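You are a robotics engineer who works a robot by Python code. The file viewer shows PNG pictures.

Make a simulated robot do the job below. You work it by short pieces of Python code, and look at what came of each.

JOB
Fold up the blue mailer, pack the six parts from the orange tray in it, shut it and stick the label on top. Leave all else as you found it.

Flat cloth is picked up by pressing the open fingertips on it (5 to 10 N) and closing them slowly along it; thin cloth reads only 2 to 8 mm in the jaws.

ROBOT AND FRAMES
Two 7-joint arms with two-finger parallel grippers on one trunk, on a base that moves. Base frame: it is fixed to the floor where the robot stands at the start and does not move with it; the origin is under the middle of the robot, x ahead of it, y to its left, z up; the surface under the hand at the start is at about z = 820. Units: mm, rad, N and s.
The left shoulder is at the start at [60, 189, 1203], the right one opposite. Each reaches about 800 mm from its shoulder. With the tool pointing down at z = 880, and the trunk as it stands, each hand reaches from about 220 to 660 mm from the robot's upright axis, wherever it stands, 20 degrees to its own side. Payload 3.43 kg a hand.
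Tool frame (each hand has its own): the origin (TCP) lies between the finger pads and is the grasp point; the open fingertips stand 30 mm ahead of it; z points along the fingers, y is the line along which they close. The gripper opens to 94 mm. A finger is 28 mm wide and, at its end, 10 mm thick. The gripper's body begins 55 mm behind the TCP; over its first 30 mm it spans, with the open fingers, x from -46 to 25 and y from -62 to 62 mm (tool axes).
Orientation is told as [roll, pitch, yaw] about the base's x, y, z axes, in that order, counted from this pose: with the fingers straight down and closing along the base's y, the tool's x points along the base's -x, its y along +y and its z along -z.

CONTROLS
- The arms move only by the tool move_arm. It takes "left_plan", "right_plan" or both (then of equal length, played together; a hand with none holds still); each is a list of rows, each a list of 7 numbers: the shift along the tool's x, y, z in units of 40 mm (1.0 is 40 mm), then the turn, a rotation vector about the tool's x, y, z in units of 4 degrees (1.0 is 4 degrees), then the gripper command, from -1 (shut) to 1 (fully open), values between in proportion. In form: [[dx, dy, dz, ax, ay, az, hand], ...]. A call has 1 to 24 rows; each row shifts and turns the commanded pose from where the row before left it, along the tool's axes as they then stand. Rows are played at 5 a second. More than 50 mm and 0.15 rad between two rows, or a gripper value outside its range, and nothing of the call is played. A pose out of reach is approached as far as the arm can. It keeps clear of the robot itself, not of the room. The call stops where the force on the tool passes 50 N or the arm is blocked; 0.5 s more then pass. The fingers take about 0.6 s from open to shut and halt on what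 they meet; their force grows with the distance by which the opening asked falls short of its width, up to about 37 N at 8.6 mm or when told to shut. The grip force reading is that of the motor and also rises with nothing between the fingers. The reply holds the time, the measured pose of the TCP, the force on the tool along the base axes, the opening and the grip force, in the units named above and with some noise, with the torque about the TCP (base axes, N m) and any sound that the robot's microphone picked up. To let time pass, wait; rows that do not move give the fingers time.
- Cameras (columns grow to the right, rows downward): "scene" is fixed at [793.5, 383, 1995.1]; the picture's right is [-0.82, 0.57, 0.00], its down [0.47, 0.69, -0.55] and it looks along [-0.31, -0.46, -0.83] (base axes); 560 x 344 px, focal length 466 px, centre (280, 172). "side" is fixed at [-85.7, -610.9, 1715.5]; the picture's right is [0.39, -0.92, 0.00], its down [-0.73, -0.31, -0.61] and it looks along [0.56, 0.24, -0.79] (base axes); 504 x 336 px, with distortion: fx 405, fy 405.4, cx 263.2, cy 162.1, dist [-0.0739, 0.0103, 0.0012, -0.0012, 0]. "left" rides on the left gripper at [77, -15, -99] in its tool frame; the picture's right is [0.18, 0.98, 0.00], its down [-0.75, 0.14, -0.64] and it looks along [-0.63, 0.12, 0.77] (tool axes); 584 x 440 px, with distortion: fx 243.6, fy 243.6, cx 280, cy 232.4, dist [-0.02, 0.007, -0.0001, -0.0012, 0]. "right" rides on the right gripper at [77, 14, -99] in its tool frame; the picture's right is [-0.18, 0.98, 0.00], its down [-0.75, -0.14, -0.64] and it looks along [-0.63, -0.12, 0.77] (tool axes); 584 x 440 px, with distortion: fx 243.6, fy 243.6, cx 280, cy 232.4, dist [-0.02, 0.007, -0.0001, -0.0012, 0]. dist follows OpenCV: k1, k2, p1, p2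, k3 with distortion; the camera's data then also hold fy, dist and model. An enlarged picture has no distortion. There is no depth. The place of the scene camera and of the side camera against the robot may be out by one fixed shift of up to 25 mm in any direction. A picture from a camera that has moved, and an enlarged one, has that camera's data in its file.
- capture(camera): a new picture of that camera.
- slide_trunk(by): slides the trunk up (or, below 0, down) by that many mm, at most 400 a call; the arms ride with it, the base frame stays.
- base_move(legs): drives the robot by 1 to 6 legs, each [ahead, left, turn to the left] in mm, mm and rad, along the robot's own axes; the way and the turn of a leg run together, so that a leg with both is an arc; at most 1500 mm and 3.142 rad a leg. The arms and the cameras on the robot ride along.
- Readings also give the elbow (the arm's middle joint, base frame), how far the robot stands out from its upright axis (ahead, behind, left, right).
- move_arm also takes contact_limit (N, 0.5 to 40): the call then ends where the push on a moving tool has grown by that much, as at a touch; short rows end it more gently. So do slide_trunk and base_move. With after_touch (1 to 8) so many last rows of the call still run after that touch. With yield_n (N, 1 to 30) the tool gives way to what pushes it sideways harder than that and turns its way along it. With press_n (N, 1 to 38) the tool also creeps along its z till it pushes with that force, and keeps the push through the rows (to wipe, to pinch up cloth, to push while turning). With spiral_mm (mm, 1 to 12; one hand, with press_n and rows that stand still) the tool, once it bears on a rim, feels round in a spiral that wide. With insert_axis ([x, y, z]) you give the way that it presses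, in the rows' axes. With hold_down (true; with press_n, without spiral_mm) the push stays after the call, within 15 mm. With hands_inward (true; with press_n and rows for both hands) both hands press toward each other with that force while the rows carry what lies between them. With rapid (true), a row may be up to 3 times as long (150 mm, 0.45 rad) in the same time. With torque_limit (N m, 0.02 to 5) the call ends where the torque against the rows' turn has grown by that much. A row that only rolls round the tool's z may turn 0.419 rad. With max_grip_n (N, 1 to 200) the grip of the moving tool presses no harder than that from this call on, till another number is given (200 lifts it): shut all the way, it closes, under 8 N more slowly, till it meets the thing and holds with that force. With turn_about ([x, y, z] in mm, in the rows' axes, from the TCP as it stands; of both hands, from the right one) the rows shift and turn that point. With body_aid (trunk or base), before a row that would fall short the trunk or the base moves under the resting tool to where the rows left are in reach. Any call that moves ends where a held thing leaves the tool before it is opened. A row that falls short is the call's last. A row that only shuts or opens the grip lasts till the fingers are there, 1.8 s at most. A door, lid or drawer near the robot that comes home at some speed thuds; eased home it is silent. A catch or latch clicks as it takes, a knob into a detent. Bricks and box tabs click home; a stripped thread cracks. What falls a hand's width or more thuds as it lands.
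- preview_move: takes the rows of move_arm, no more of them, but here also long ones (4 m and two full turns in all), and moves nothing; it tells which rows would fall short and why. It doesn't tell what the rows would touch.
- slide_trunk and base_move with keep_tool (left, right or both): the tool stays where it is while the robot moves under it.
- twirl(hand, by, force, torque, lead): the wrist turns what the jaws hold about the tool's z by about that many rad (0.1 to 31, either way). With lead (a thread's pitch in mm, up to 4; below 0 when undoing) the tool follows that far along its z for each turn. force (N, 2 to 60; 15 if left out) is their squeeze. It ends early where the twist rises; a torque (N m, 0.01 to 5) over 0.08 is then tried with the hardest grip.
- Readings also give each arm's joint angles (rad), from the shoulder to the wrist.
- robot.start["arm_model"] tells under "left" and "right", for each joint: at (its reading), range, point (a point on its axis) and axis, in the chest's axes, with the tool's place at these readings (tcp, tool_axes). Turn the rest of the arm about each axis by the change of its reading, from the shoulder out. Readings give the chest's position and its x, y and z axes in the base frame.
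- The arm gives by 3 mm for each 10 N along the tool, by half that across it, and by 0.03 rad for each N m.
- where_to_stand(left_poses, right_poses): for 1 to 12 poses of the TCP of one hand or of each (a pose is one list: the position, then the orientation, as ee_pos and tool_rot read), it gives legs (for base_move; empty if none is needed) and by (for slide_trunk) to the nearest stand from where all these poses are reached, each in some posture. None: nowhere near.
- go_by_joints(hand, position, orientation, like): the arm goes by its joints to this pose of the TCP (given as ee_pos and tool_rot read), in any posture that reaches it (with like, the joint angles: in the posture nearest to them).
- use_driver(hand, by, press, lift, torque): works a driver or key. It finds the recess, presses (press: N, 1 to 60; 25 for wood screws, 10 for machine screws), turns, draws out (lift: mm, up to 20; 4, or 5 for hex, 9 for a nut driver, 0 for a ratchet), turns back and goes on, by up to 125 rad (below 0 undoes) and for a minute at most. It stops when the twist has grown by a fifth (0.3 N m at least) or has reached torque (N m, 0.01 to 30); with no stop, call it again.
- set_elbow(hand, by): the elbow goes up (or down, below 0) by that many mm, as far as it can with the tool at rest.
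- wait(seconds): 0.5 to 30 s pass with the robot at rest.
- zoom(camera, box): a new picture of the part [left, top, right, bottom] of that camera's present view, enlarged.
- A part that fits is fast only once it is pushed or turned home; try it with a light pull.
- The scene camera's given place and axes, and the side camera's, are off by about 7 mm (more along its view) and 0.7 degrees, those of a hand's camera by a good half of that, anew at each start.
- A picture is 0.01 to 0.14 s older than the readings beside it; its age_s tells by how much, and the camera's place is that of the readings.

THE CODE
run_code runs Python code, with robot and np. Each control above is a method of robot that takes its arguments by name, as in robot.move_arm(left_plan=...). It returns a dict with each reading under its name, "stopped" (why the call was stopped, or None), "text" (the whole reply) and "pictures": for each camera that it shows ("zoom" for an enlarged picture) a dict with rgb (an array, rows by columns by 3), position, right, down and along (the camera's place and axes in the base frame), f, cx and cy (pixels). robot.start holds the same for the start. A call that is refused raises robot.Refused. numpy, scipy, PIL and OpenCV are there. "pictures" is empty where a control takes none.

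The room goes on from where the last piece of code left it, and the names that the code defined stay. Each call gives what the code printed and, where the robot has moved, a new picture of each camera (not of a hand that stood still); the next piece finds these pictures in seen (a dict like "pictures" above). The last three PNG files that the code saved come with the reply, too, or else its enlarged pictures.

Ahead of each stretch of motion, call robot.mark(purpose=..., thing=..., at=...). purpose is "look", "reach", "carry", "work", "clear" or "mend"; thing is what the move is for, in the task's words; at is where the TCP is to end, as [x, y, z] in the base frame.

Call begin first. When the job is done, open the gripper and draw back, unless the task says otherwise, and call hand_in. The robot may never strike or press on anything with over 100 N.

Request:
begin()

```text
The code runs in /workdir/runs/start0.
time_s: 0.0
left_ee_pos: [405.4, 83.6, 1060.5]
left_tool_rot: [0.0, 0.002, -0.002]
left_force: [0.3, 0.6, -0.1]
left_ft_torque: [-0.01, -0.02, -0.01]
left_gripper_width: 93.9
left_grasp_force: 0.1
left_joint angles: [-0.293, 0.295, 0.351, 1.852, 0.0, 0.646, 0.293]
left_elbow: [223.1, 139.7, 1461.7]
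right_ee_pos: [325.8, -255.1, 1059.9]
right_tool_rot: [0.0, 0.003, -0.001]
right_force: [0.2, 0.0, -0.9]
right_ft_torque: [-0.01, 0.04, 0.02]
right_gripper_width: 93.9
right_grasp_force: 0.0
right_joint angles: [0.243, -0.073, 0.627, 2.035, 0.0, 0.553, -0.241]
right_elbow: [159.0, -214.1, 1475.8]
trunk travel left (down, up): [-775.0, 215.0]
robot x, y, heading: [-0.6, -0.9, 0.004]
stands out: [456.0, 230.0, 270.0, 317.0]
chest position: [2.3, -0.3, 1203.5]
chest axes: [[1.0, 0.0, -0.0011], [0.0, 1.0, 0.0004], [0.0011, -0.0004, 1.0]]
at 0 s; pictures: scene, right, left, side
```

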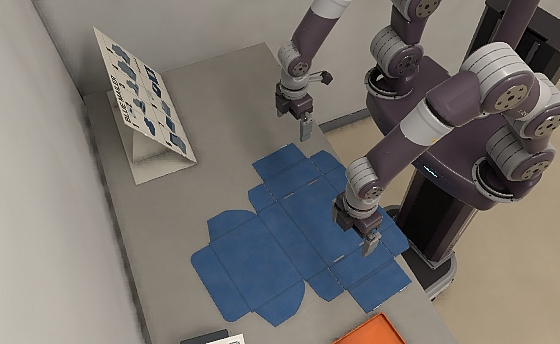

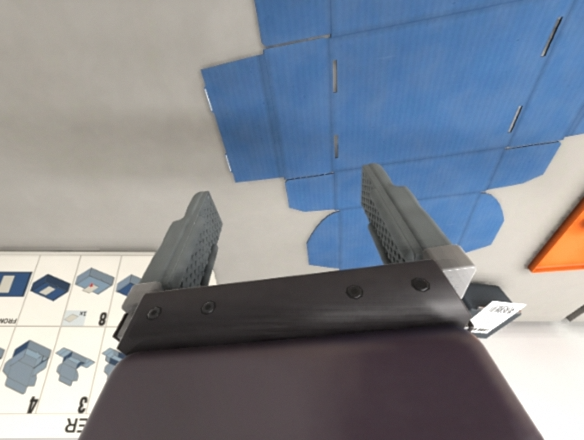

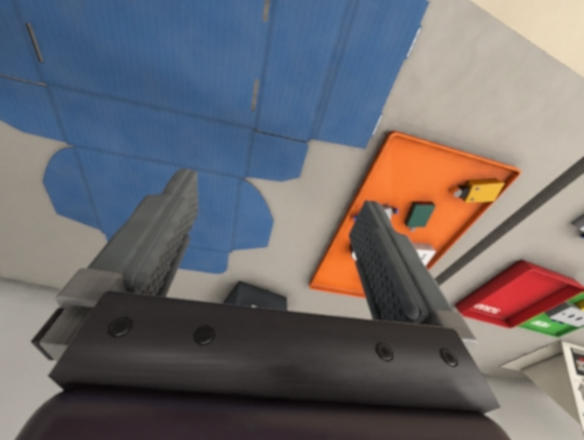

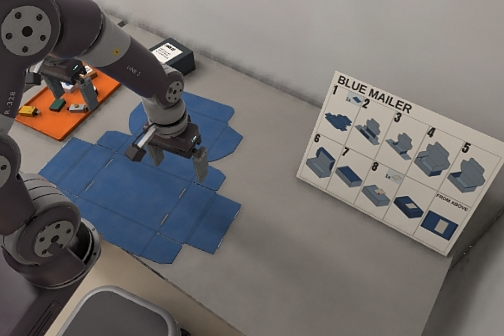

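```python
from PIL import Image
import cv2, json
def save(p,name,scale=1):
    im=Image.fromarray(np.array(p['rgb']).astype(np.uint8))
    if scale!=1: im=im.resize((int(im.width*scale),int(im.height*scale)),Image.LANCZOS)
    im.save(name)
print(robot.start.keys())
for k,p in robot.start['pictures'].items():
    print(k,{a:(b if a!='rgb' else b.shape) for a,b in p.items()})
z=robot.zoom(camera='side',box=[290,60,504,265]); p=z['pictures']['zoom']; print(p['rgb'].shape,{a:b for a,b in p.items() if a!='rgb'}); save(p,'z1.png',1.5)
z=robot.zoom(camera='side',box=[310,75,410,175]); save(z['pictures']['zoom'],'z2.png',1.5)
z=robot.zoom(camera='side',box=[390,100,500,210]); save(z['pictures']['zoom'],'z3.png',1.5)
print(robot.start['arm_model'])
```

```text
dict_keys(['stopped', 'text', 'time_s', 'left_ee_pos', 'left_tool_rot', 'left_force', 'left_ft_torque', 'left_gripper_width', 'left_grasp_force', 'left_joint angles', 'left_elbow', 'right_ee_pos', 'right_tool_rot', 'right_force', 'right_ft_torque', 'right_gripper_width', 'right_grasp_force', 'right_joint angles', 'right_elbow', 'trunk travel left (down, up)', 'robot x, y, heading', 'stands out', 'chest position', 'chest axes', 'pictures', 'arm_model'])
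scene {'position': array([ 793.5,  383. , 1995.1]), 'right': array([-0.8249,  0.5652,  0.    ]), 'down': array([ 0.4706,  0.6869, -0.5538]), 'along': array([-0.313 , -0.4569, -0.8326]), 'f': 465.6, 'cx': 280.0, 'cy': 172.0, 'age_s': 0.073, 'rgb': (344, 560, 3)}
right {'position': array([ 248.8, -240.4, 1159. ]), 'right': array([0.1837, 0.983 , 0.    ]), 'down': array([ 0.7552, -0.1411,  0.6401]), 'along': array([ 0.6293, -0.1176, -0.7682]), 'f': 243.6, 'cx': 280.0, 'cy': 232.4, 'fy': 243.6, 'dist': array([-0.02  ,  0.007 , -0.0001, -0.0012,  0.    ]), 'model': 'radial', 'age_s': 0.095, 'rgb': (440, 584, 3)}
left {'position': array([ 327.6,   69.7, 1160.7]), 'right': array([-1.821e-01,  9.833e-01,  3.000e-04]), 'down': array([0.754 , 0.1394, 0.6419]), 'along': array([ 0.6311,  0.1172, -0.7668]), 'f': 243.6, 'cx': 280.0, 'cy': 232.4, 'fy': 243.6, 'dist': array([-0.02  ,  0.007 , -0.0001, -0.0012,  0.    ]), 'model': 'radial', 'age_s': 0.066, 'rgb': (440, 584, 3)}
side {'position': array([ -85.7, -610.9, 1715.5]), 'right': array([ 0.3946, -0.9189,  0.    ]), 'down': array([-0.7267, -0.3121, -0.612 ]), 'along': array([ 0.5623,  0.2415, -0.7909]), 'f': 405.0, 'cx': 263.2, 'cy': 162.1, 'fy': 405.4, 'dist': array([-0.0739,  0.0103,  0.0012, -0.0012,  0.    ]), 'model': 'radial', 'age_s': 0.095, 'rgb': (336, 504, 3)}
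(332, 504, 3) {'position': array([ -85.7, -610.9, 1715.5]), 'right': array([ 0.3946, -0.9189,  0.    ]), 'down': array([-0.7267, -0.3121, -0.612 ]), 'along': array([ 0.5623,  0.2415, -0.7909]), 'f': 634.7, 'cx': 71.3, 'cy': 165.5, 'age_s': 0.095}
{'left': {'at': [-0.29374, 0.29409, 0.34994, 1.85214, -0.00017, 0.64542, 0.29391], 'range': [[-2.25147, 2.25147], [-0.31416, 2.70526], [-0.45379, 1.65806], [0.03491, 2.56563], [-2.86234, 2.86234], [-2.00713, 0.95993], [-3.00197, 3.00197]], 'point': [[58.7, 189.3, -99.6], [58.6, 189.4, 0.4], [102.5, 176.1, 152.4], [220.2, 140.5, 258.7], [296.6, 117.4, 210.5], [402.6, 85.3, 63.7], [402.7, 85.3, -6.3]], 'axis': [[-0.0011, 0.0004, 1.0], [0.2896, 0.9572, -0.0001], [0.2896, 0.9572, -0.0001], [0.2896, 0.9572, -0.0001], [-0.5766, 0.1745, 0.7981], [0.2897, 0.9571, 0.0], [-0.0011, 0.0004, 1.0]], 'slides': [False, False, False, False, False, False, False], 'tcp': [402.9, 85.2, -141.3], 'tool_axes': [[-1.0, 0.0, -0.0011], [0.0, 1.0, -0.0004], [0.0011, -0.0004, -1.0]]}, 'right': {'at': [0.24173, -0.07278, 0.62692, 2.03436, -0.00017, 0.55327, -0.24155], 'range': [[-2.25147, 2.25147], [-0.31416, 2.70526], [-0.45379, 1.65806], [0.03491, 2.56563], [-2.86234, 2.86234], [-2.00713, 0.95993], [-3.00197, 3.00197]], 'point': [[58.7, -188.3, -99.4], [58.6, -188.3, 0.6], [47.2, -185.5, 158.9], [156.8, -212.5, 275.8], [229.7, -230.4, 220.4], [323.7, -253.6, 64.0], [323.8, -253.7, -6.0]], 'axis': [[0.0011, -0.0004, -1.0], [0.2394, 0.9709, -0.0002], [0.2394, 0.9709, -0.0002], [0.2394, 0.9709, -0.0002], [0.5111, -0.1262, -0.8502], [0.2392, 0.971, -0.0003], [0.001, -0.0005, -1.0]], 'slides': [False, False, False, False, False, False, False], 'tcp': [323.9, -253.7, -141.0], 'tool_axes': [[-1.0, -0.0001, -0.001], [-0.0001, 1.0, -0.0005], [0.001, -0.0005, -1.0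]]}}
at 0 s; pictures: z1.png, z2.png, z3.png
```

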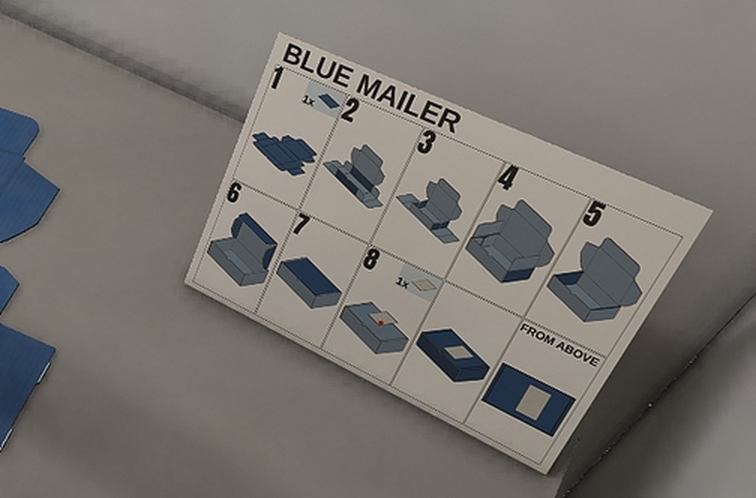

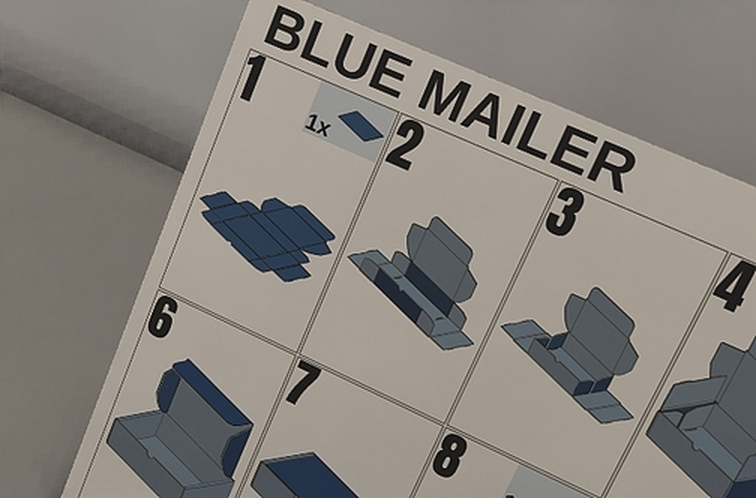

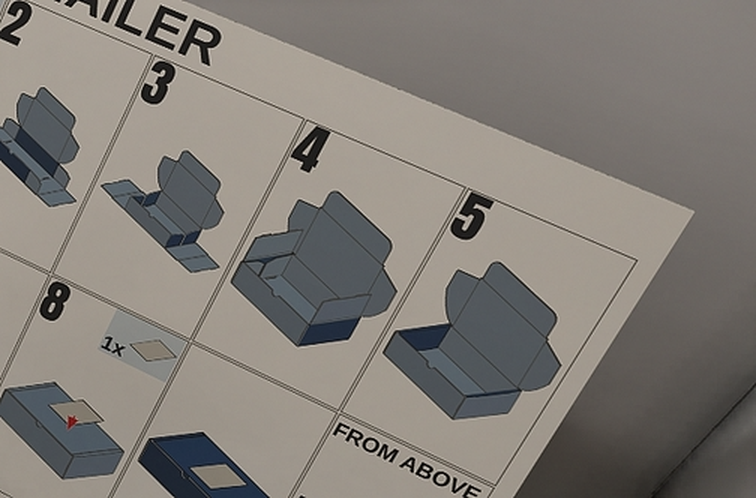

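```python
def zm(cam,box,name,scale=1.5):
    z=robot.zoom(camera=cam,box=box); p=z['pictures']['zoom']; save(p,name,scale); return p
zm('side',[350,105,425,160],'z1.png',2)
zm('side',[405,130,495,200],'z2.png',2)
zm('side',[300,140,400,215],'z3.png',2)
```

```text
at 0 s; pictures: z1.png, z2.png, z3.png
```

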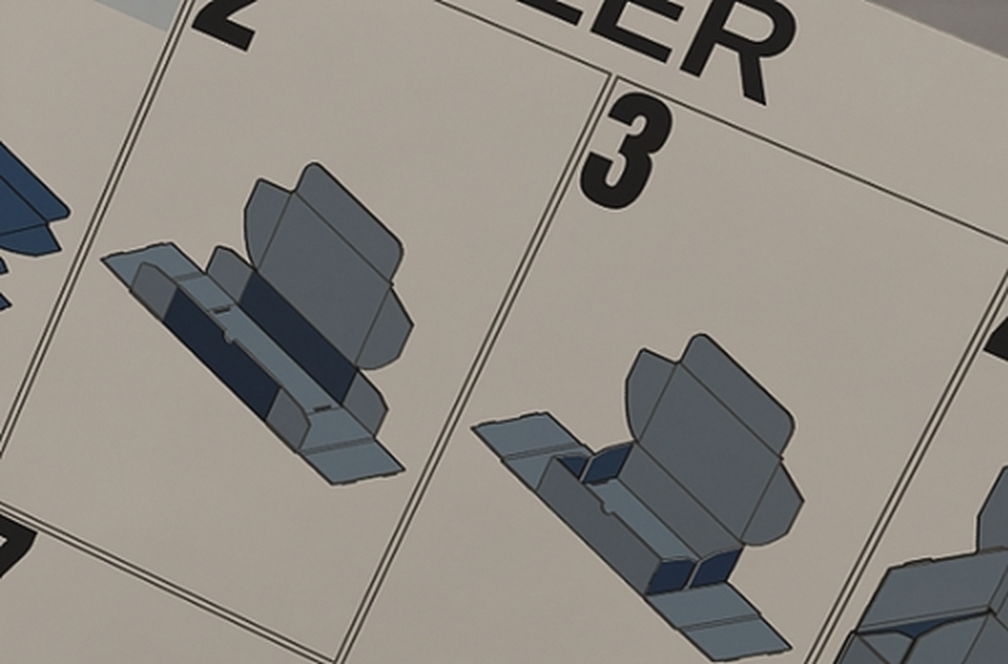

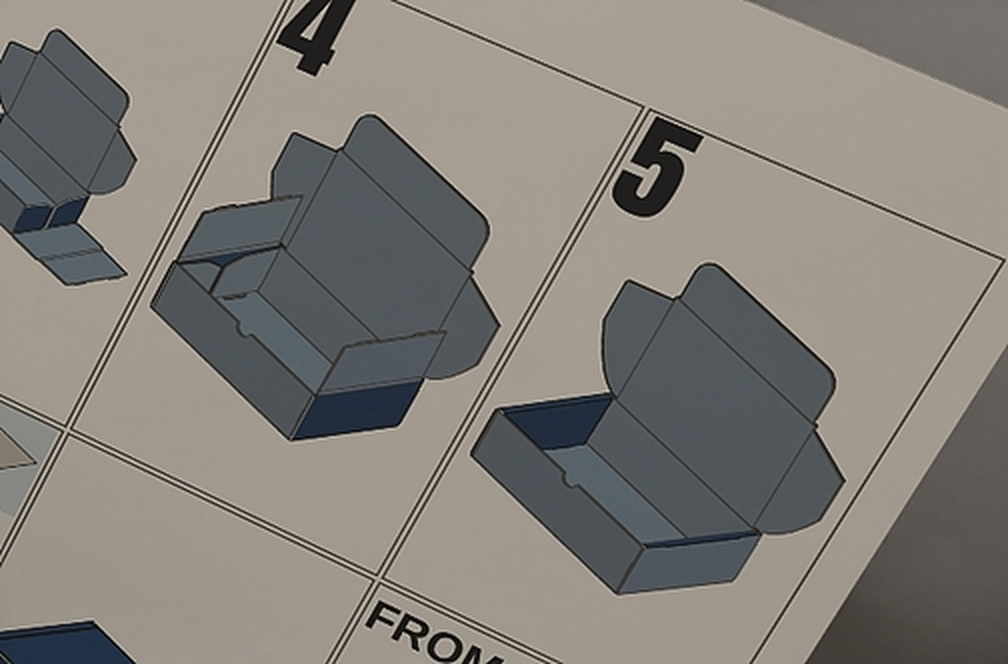

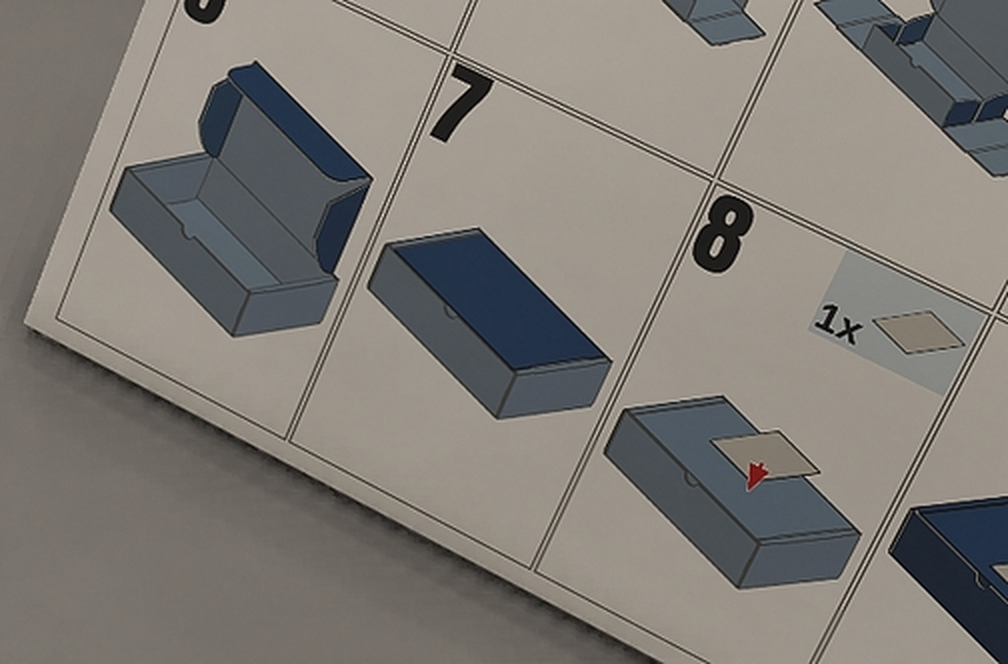

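```python
zm('side',[380,180,470,250],'z1.png',2)
zm('side',[20,80,260,270],'z2.png',2)
zm('scene',[170,130,430,340],'z3.png',2)
```

```text
at 0 s; pictures: z1.png, z2.png, z3.png
```

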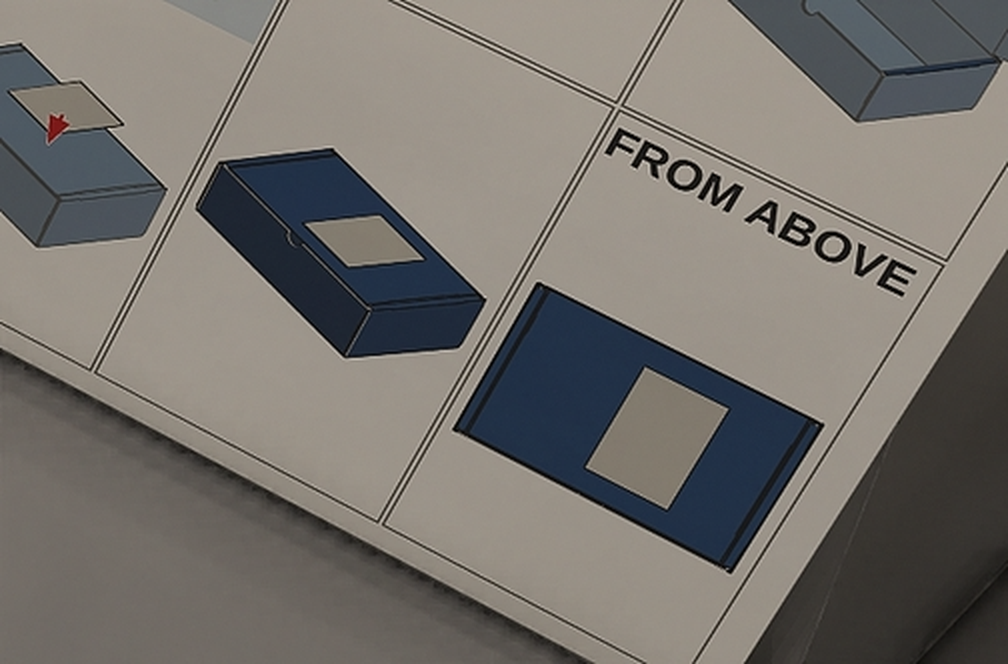

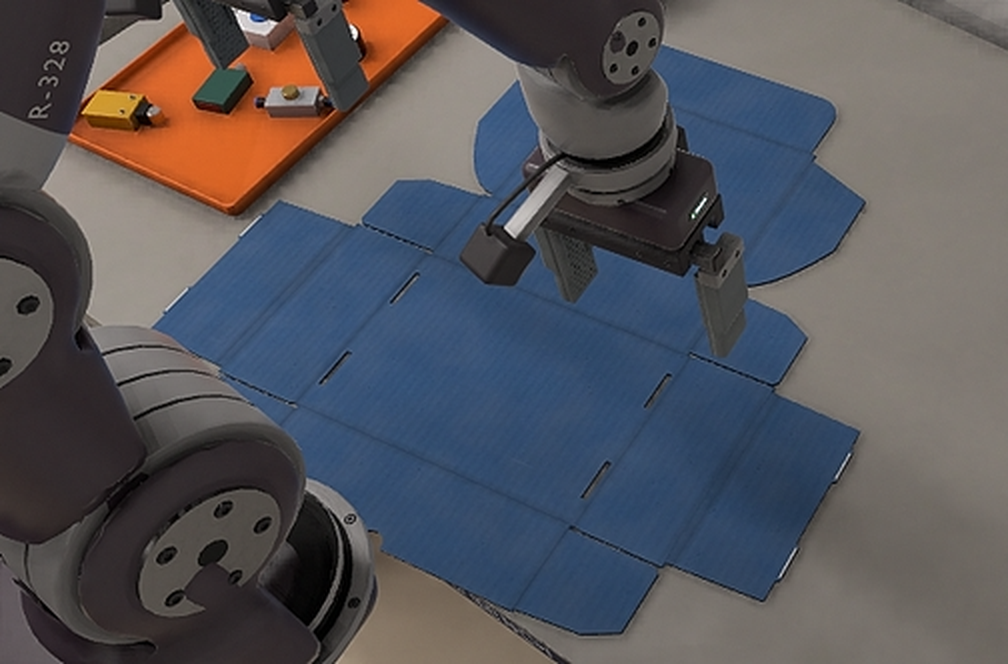

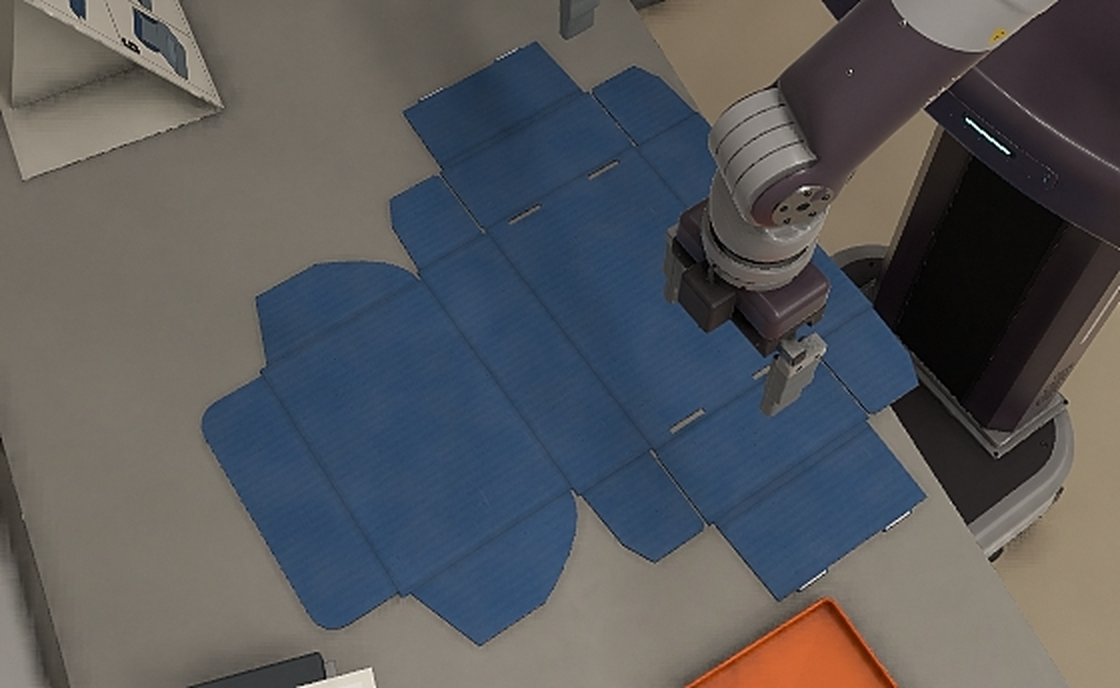

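```python
def proj(p,P):
    P=np.atleast_2d(np.array(P,float)); d=P-np.array(p['position'])
    x=d@np.array(p['right']); y=d@np.array(p['down']); z=d@np.array(p['along'])
    x=x/z; y=y/z
    if 'dist' in p and p['dist'] is not None:
        k1,k2,p1,p2,k3=p['dist']; r2=x*x+y*y
        rad=1+k1*r2+k2*r2*r2+k3*r2**3
        x,y=x*rad+2*p1*x*y+p2*(r2+2*x*x), y*rad+p1*(r2+2*y*y)+2*p2*x*y
    u=p['f']*x+p['cx']; v=p.get('fy',p['f'])*y+p['cy']
    u=np.where(z>0,u,-1e4); v=np.where(z>0,v,-1e4)
    return np.stack([u,v],-1)
def ray(p,uv):
    x=(uv[0]-p['cx'])/p['f']; y=(uv[1]-p['cy'])/p.get('fy',p['f'])
    if 'dist' in p and p['dist'] is not None:
        k1,k2,p1,p2,k3=p['dist']; x0,y0=x,y
        for i in range(20):
            r2=x*x+y*y; rad=1+k1*r2+k2*r2*r2+k3*r2**3
            x=(x0-(2*p1*x*y+p2*(r2+2*x*x)))/rad; y=(y0-(p1*(r2+2*y*y)+2*p2*x*y))/rad
    d=np.array(p['along'])+x*np.array(p['right'])+y*np.array(p['down'])
    return np.array(p['position'],float), d/np.linalg.norm(d)
def onz(p,uv,z):
    o,d=ray(p,uv); return o+d*(z-o[2])/d[2]
def tri(*obs):
    A=np.zeros((3,3)); b=np.zeros(3); R=[]
    for p,uv in obs:
        o,d=ray(p,uv); M=np.eye(3)-np.outer(d,d); A+=M; b+=M@o; R.append((M,o))
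    X=np.linalg.solve(A,b); return X,[float(np.linalg.norm(M@(X-o))) for M,o in R]
def ortho(p,xr,yr,z,s=2.0,grid=50,name=None):
    # picture: up = +x, left = +y
    xs=np.arange(xr[1],xr[0],-1/s); ys=np.arange(yr[1],yr[0],-1/s)
    X,Y=np.meshgrid(xs,ys,indexing='ij')
    uv=proj(p,np.stack([X.ravel(),Y.ravel(),np.full(X.size,z)],-1)).astype(np.float32)
    im=cv2.remap(np.array(p['rgb']).astype(np.uint8),uv[:,0].reshape(X.shape),uv[:,1].reshape(X.shape),cv2.INTER_CUBIC)
    im=np.ascontiguousarray(im)
    if grid:
        for x in range(int(np.ceil(xr[0]/grid)*grid),int(xr[1]),grid):
            r=int(round((xr[1]-x)*s)); cv2.line(im,(0,r),(12,r),(255,255,0),1); cv2.putText(im,str(x),(14,r+4),0,0.4,(255,255,0),1)
            for y in range(int(np.ceil(yr[0]/grid)*grid),int(yr[1]),grid):
                c=int(round((yr[1]-y)*s)); cv2.drawMarker(im,(c,r),(255,255,0),cv2.MARKER_CROSS,5,1)
        for y in range(int(np.ceil(yr[0]/grid)*grid),int(yr[1]),grid):
            c=int(round((yr[1]-y)*s)); cv2.putText(im,str(y),(c-12,12),0,0.4,(255,255,0),1)
    if name: Image.fromarray(im).save(name)
    return im
S0=robot.start['pictures']
ps=robot.zoom(camera='scene',box=[170,130,430,340])['pictures']['zoom']
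pd=robot.zoom(camera='side',box=[20,80,260,270])['pictures']['zoom']
print(ps['rgb'].shape,pd['rgb'].shape)
ortho(ps,(150,750),(-380,280),822,1.6,name='o1.png')
ortho(pd,(150,750),(-380,280),822,1.6,name='o2.png')
ortho(S0['right'],(150,750),(-380,280),822,1.6,name='o3.png')
```

```text
(344, 560, 3) (332, 504, 3)
at 0 s; pictures: o1.png, o2.png, o3.png
```

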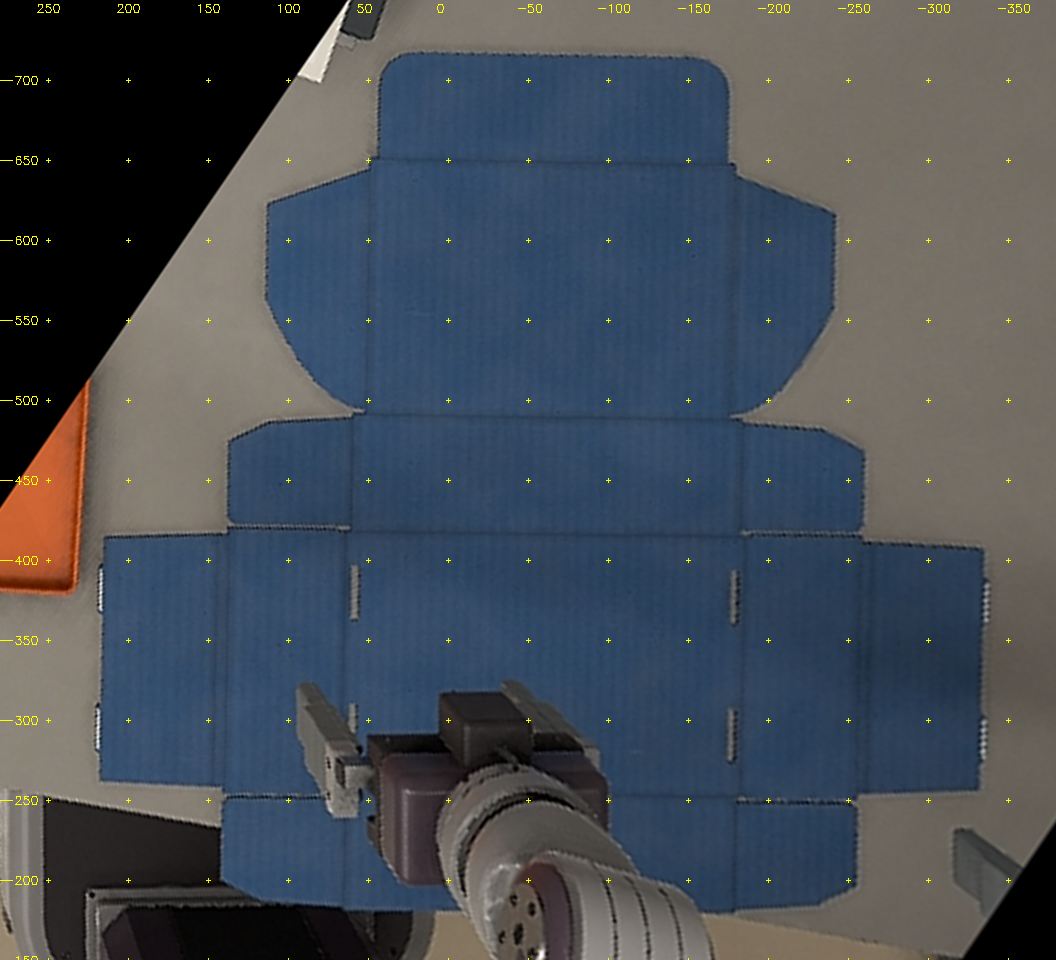

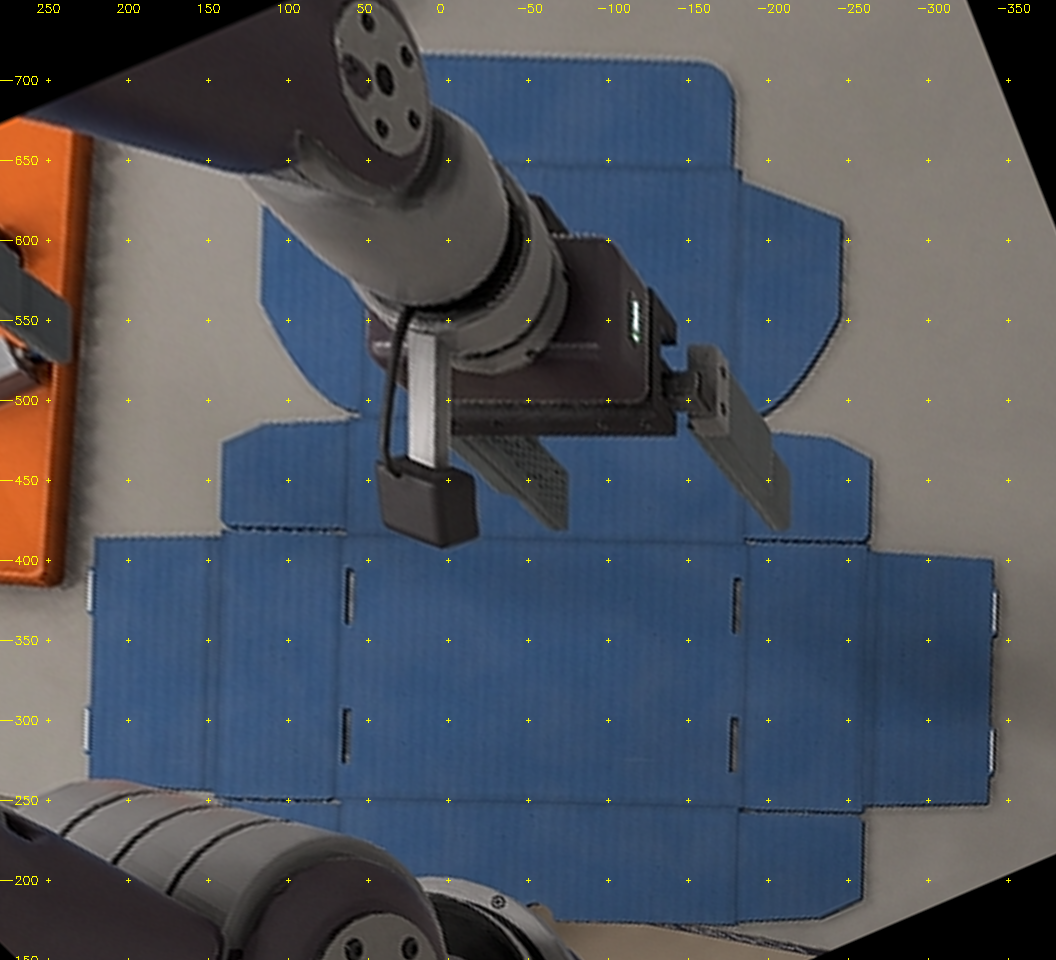

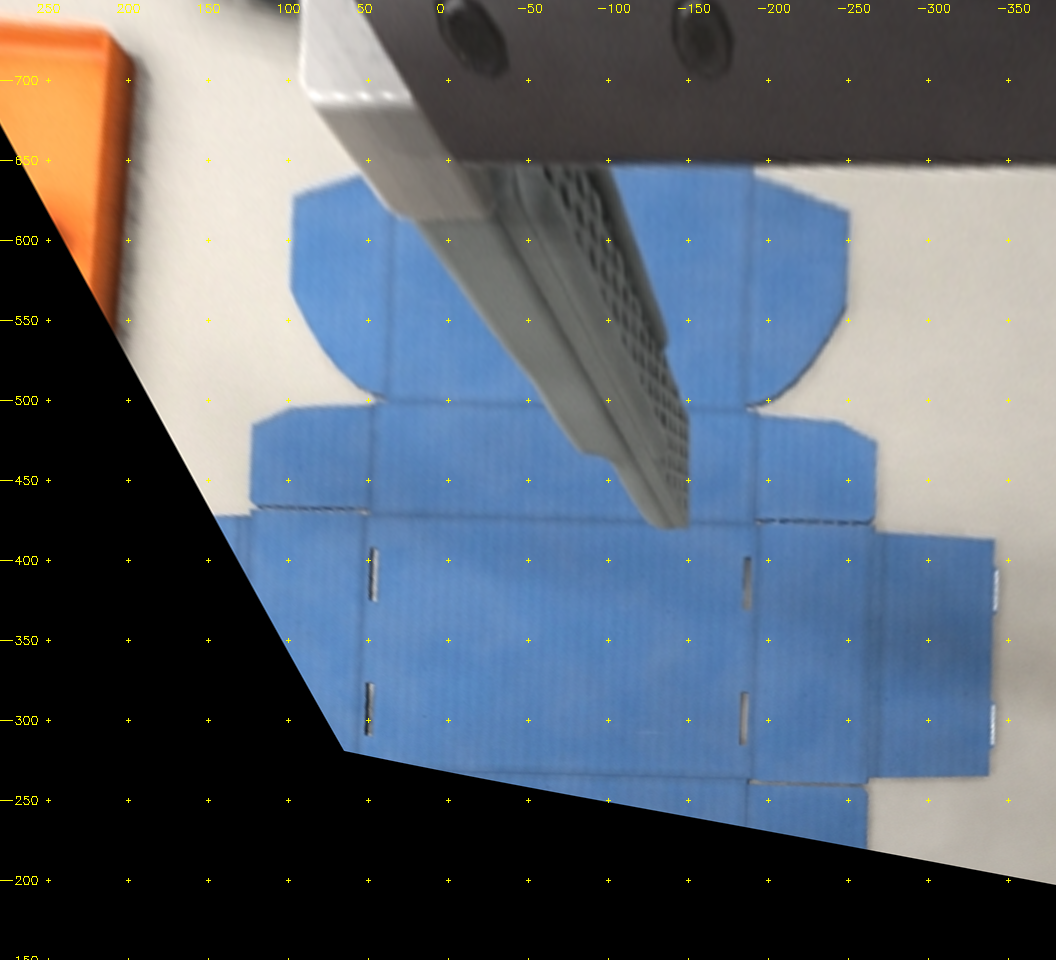

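```python
ortho(S0['left'],(150,950),(-300,650),822,1.1,name='o1.png')
ortho(robot.capture(camera='side')['pictures']['side'],(50,1000),(-750,650),822,0.8,name='o2.png')
ortho(robot.capture(camera='scene')['pictures']['scene'],(50,1000),(-750,650),822,0.8,name='o3.png')
```

```text
at 0 s; pictures: o1.png, o2.png, o3.png
```

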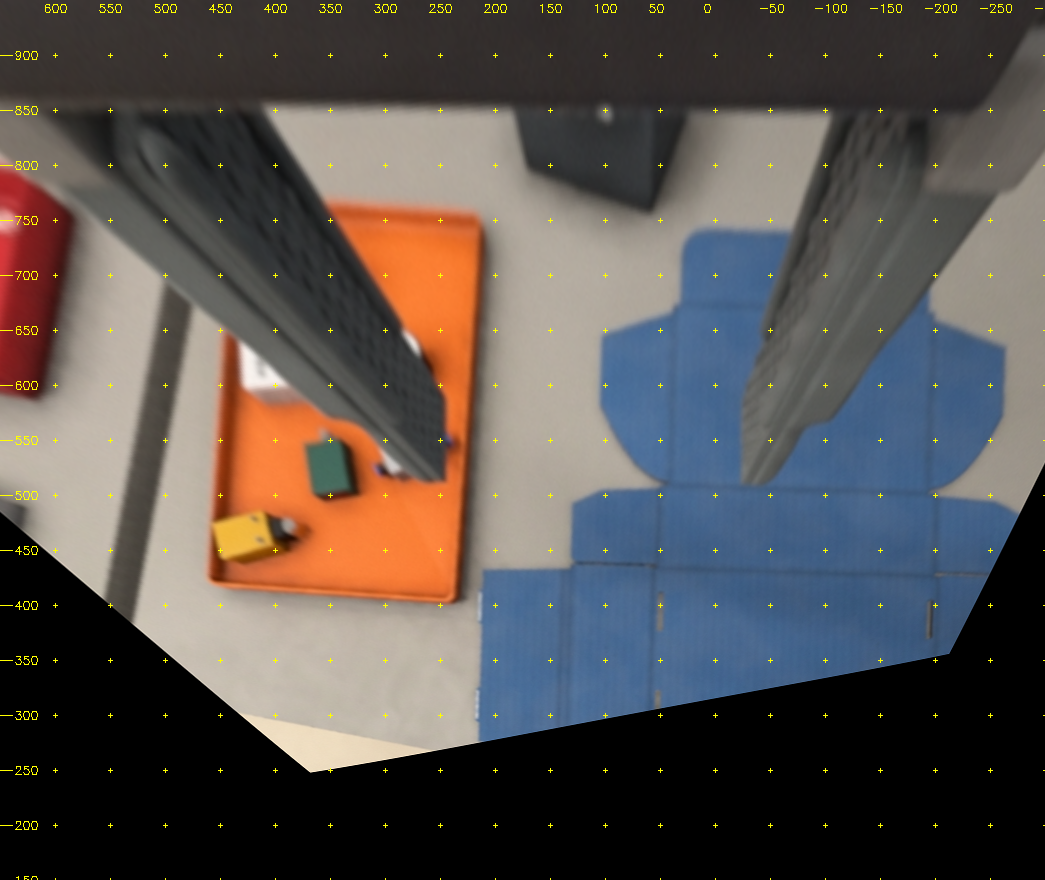

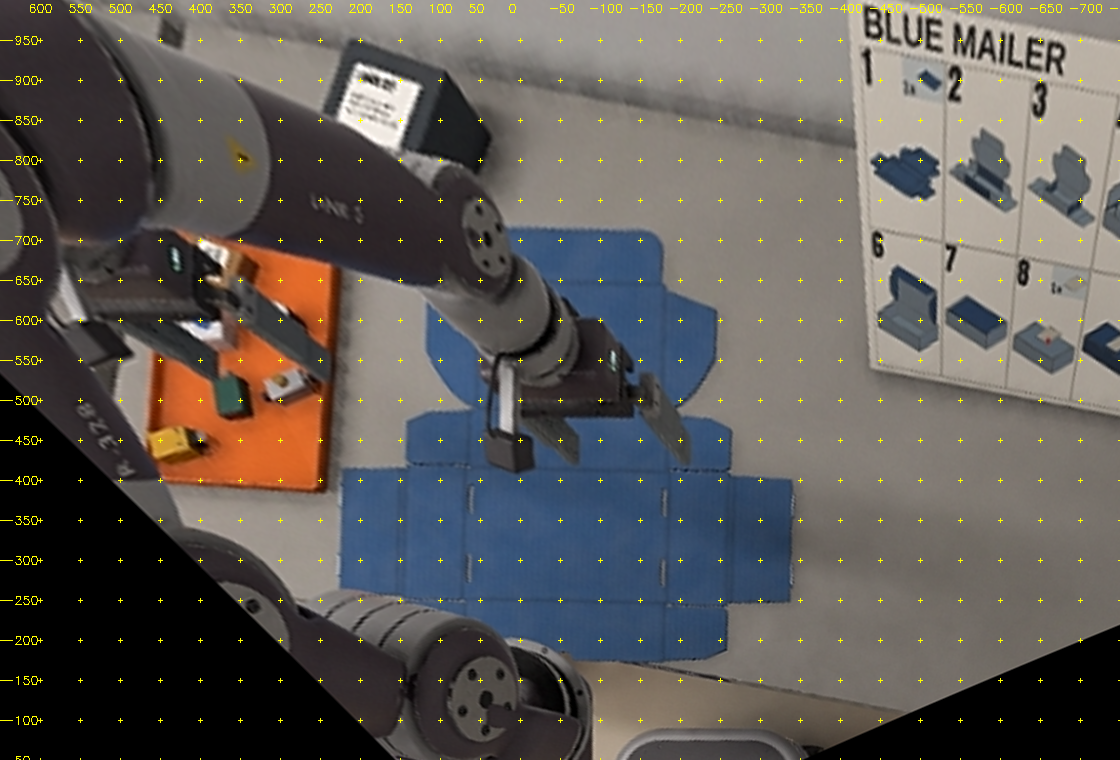

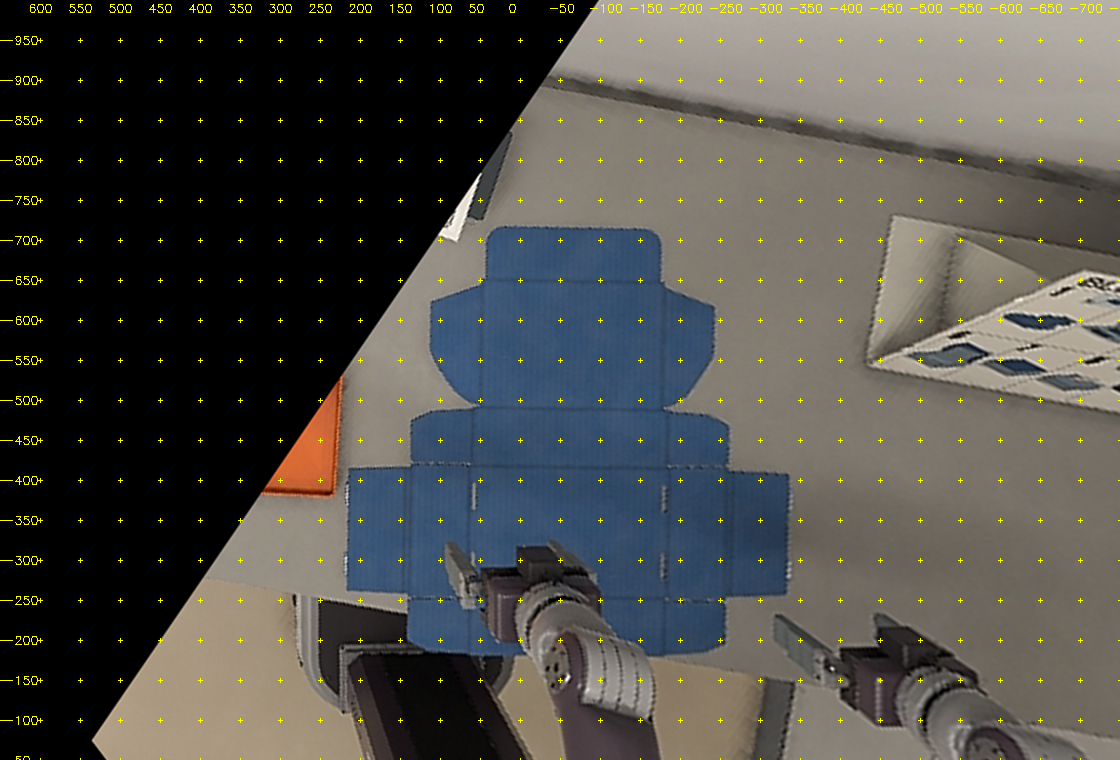

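```python
zm('side',[135,25,215,85],'z1.png',2)
zm('side',[0,55,130,145],'z2.png',2)
zm('left',[290,110,540,310],'z3.png',2)
```

```text
at 0 s; pictures: z1.png, z2.png, z3.png
```

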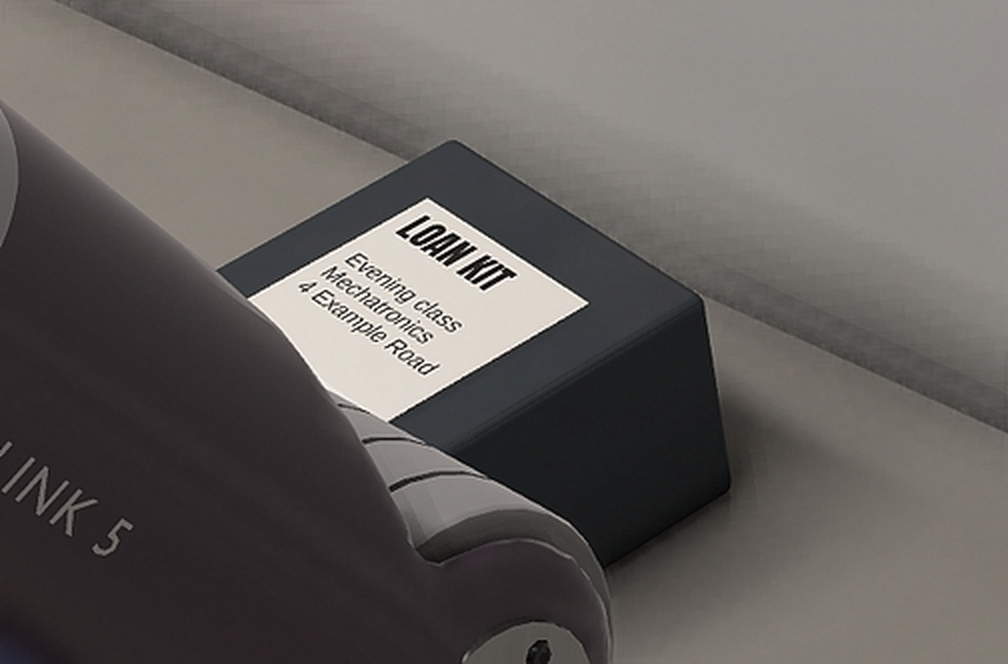

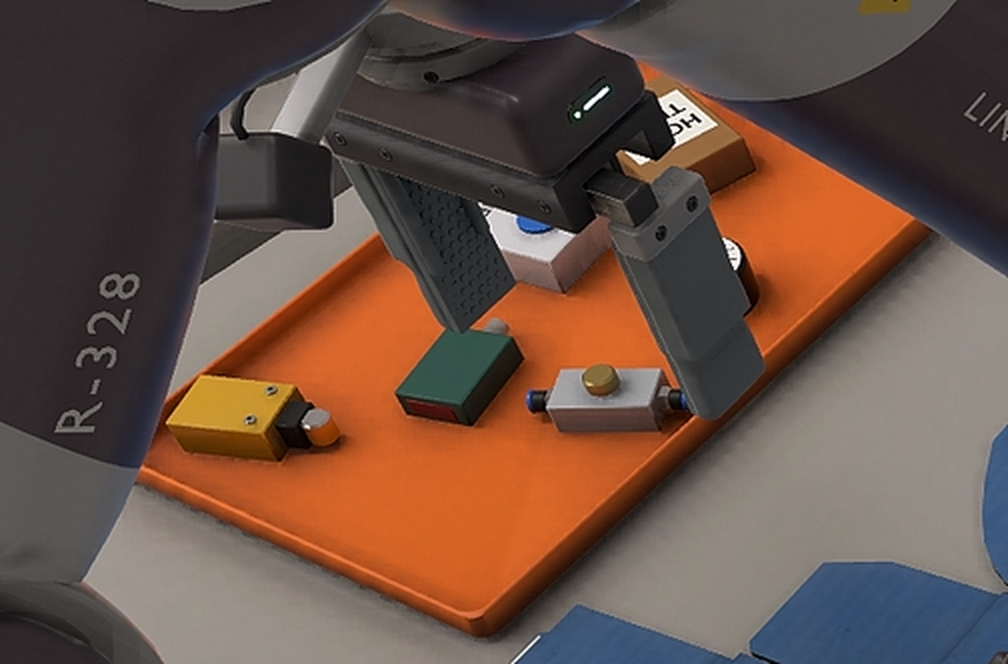

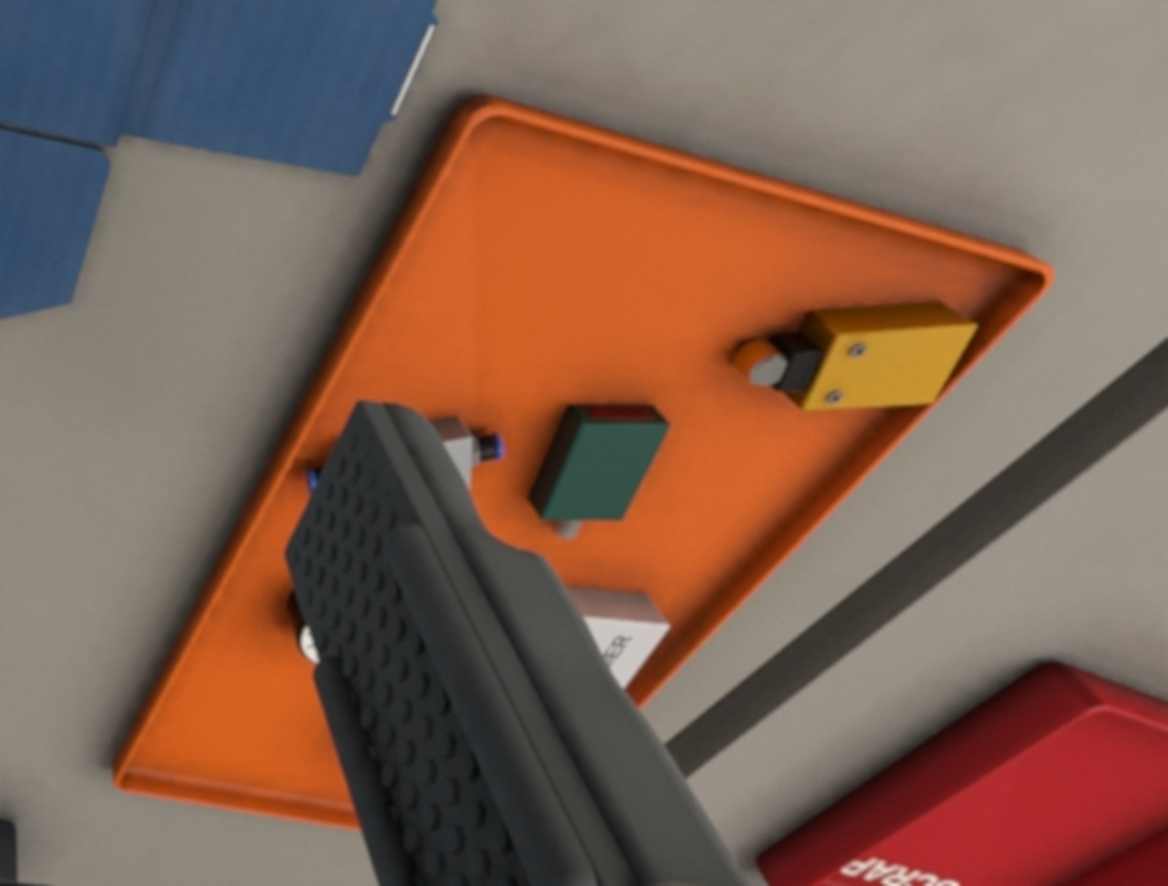

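```python
def zoomat(cam,P,half,base=None):
    base=base or robot.capture(camera=cam)['pictures'][cam]
    uv=proj(base,P)[0]; H,W=base['rgb'].shape[:2]
    hh=half*H/W
    l=int(round(np.clip(uv[0]-half,0,W-2*half))); t=int(round(np.clip(uv[1]-hh,0,H-2*hh)))
    return robot.zoom(camera=cam,box=[l,t,int(l+2*half),int(t+2*hh)])['pictures']['zoom']
p=zoomat('side',[330,-280,822],45,S0['side']); save(p,'z1.png',2)
p=zoomat('right',[340,-300,822],90,S0['right']); save(p,'z2.png',2)
p=zoomat('side',[600,-200,822],45,S0['side']); save(p,'z3.png',2)
```

```text
at 0 s; pictures: z1.png, z2.png, z3.png
```

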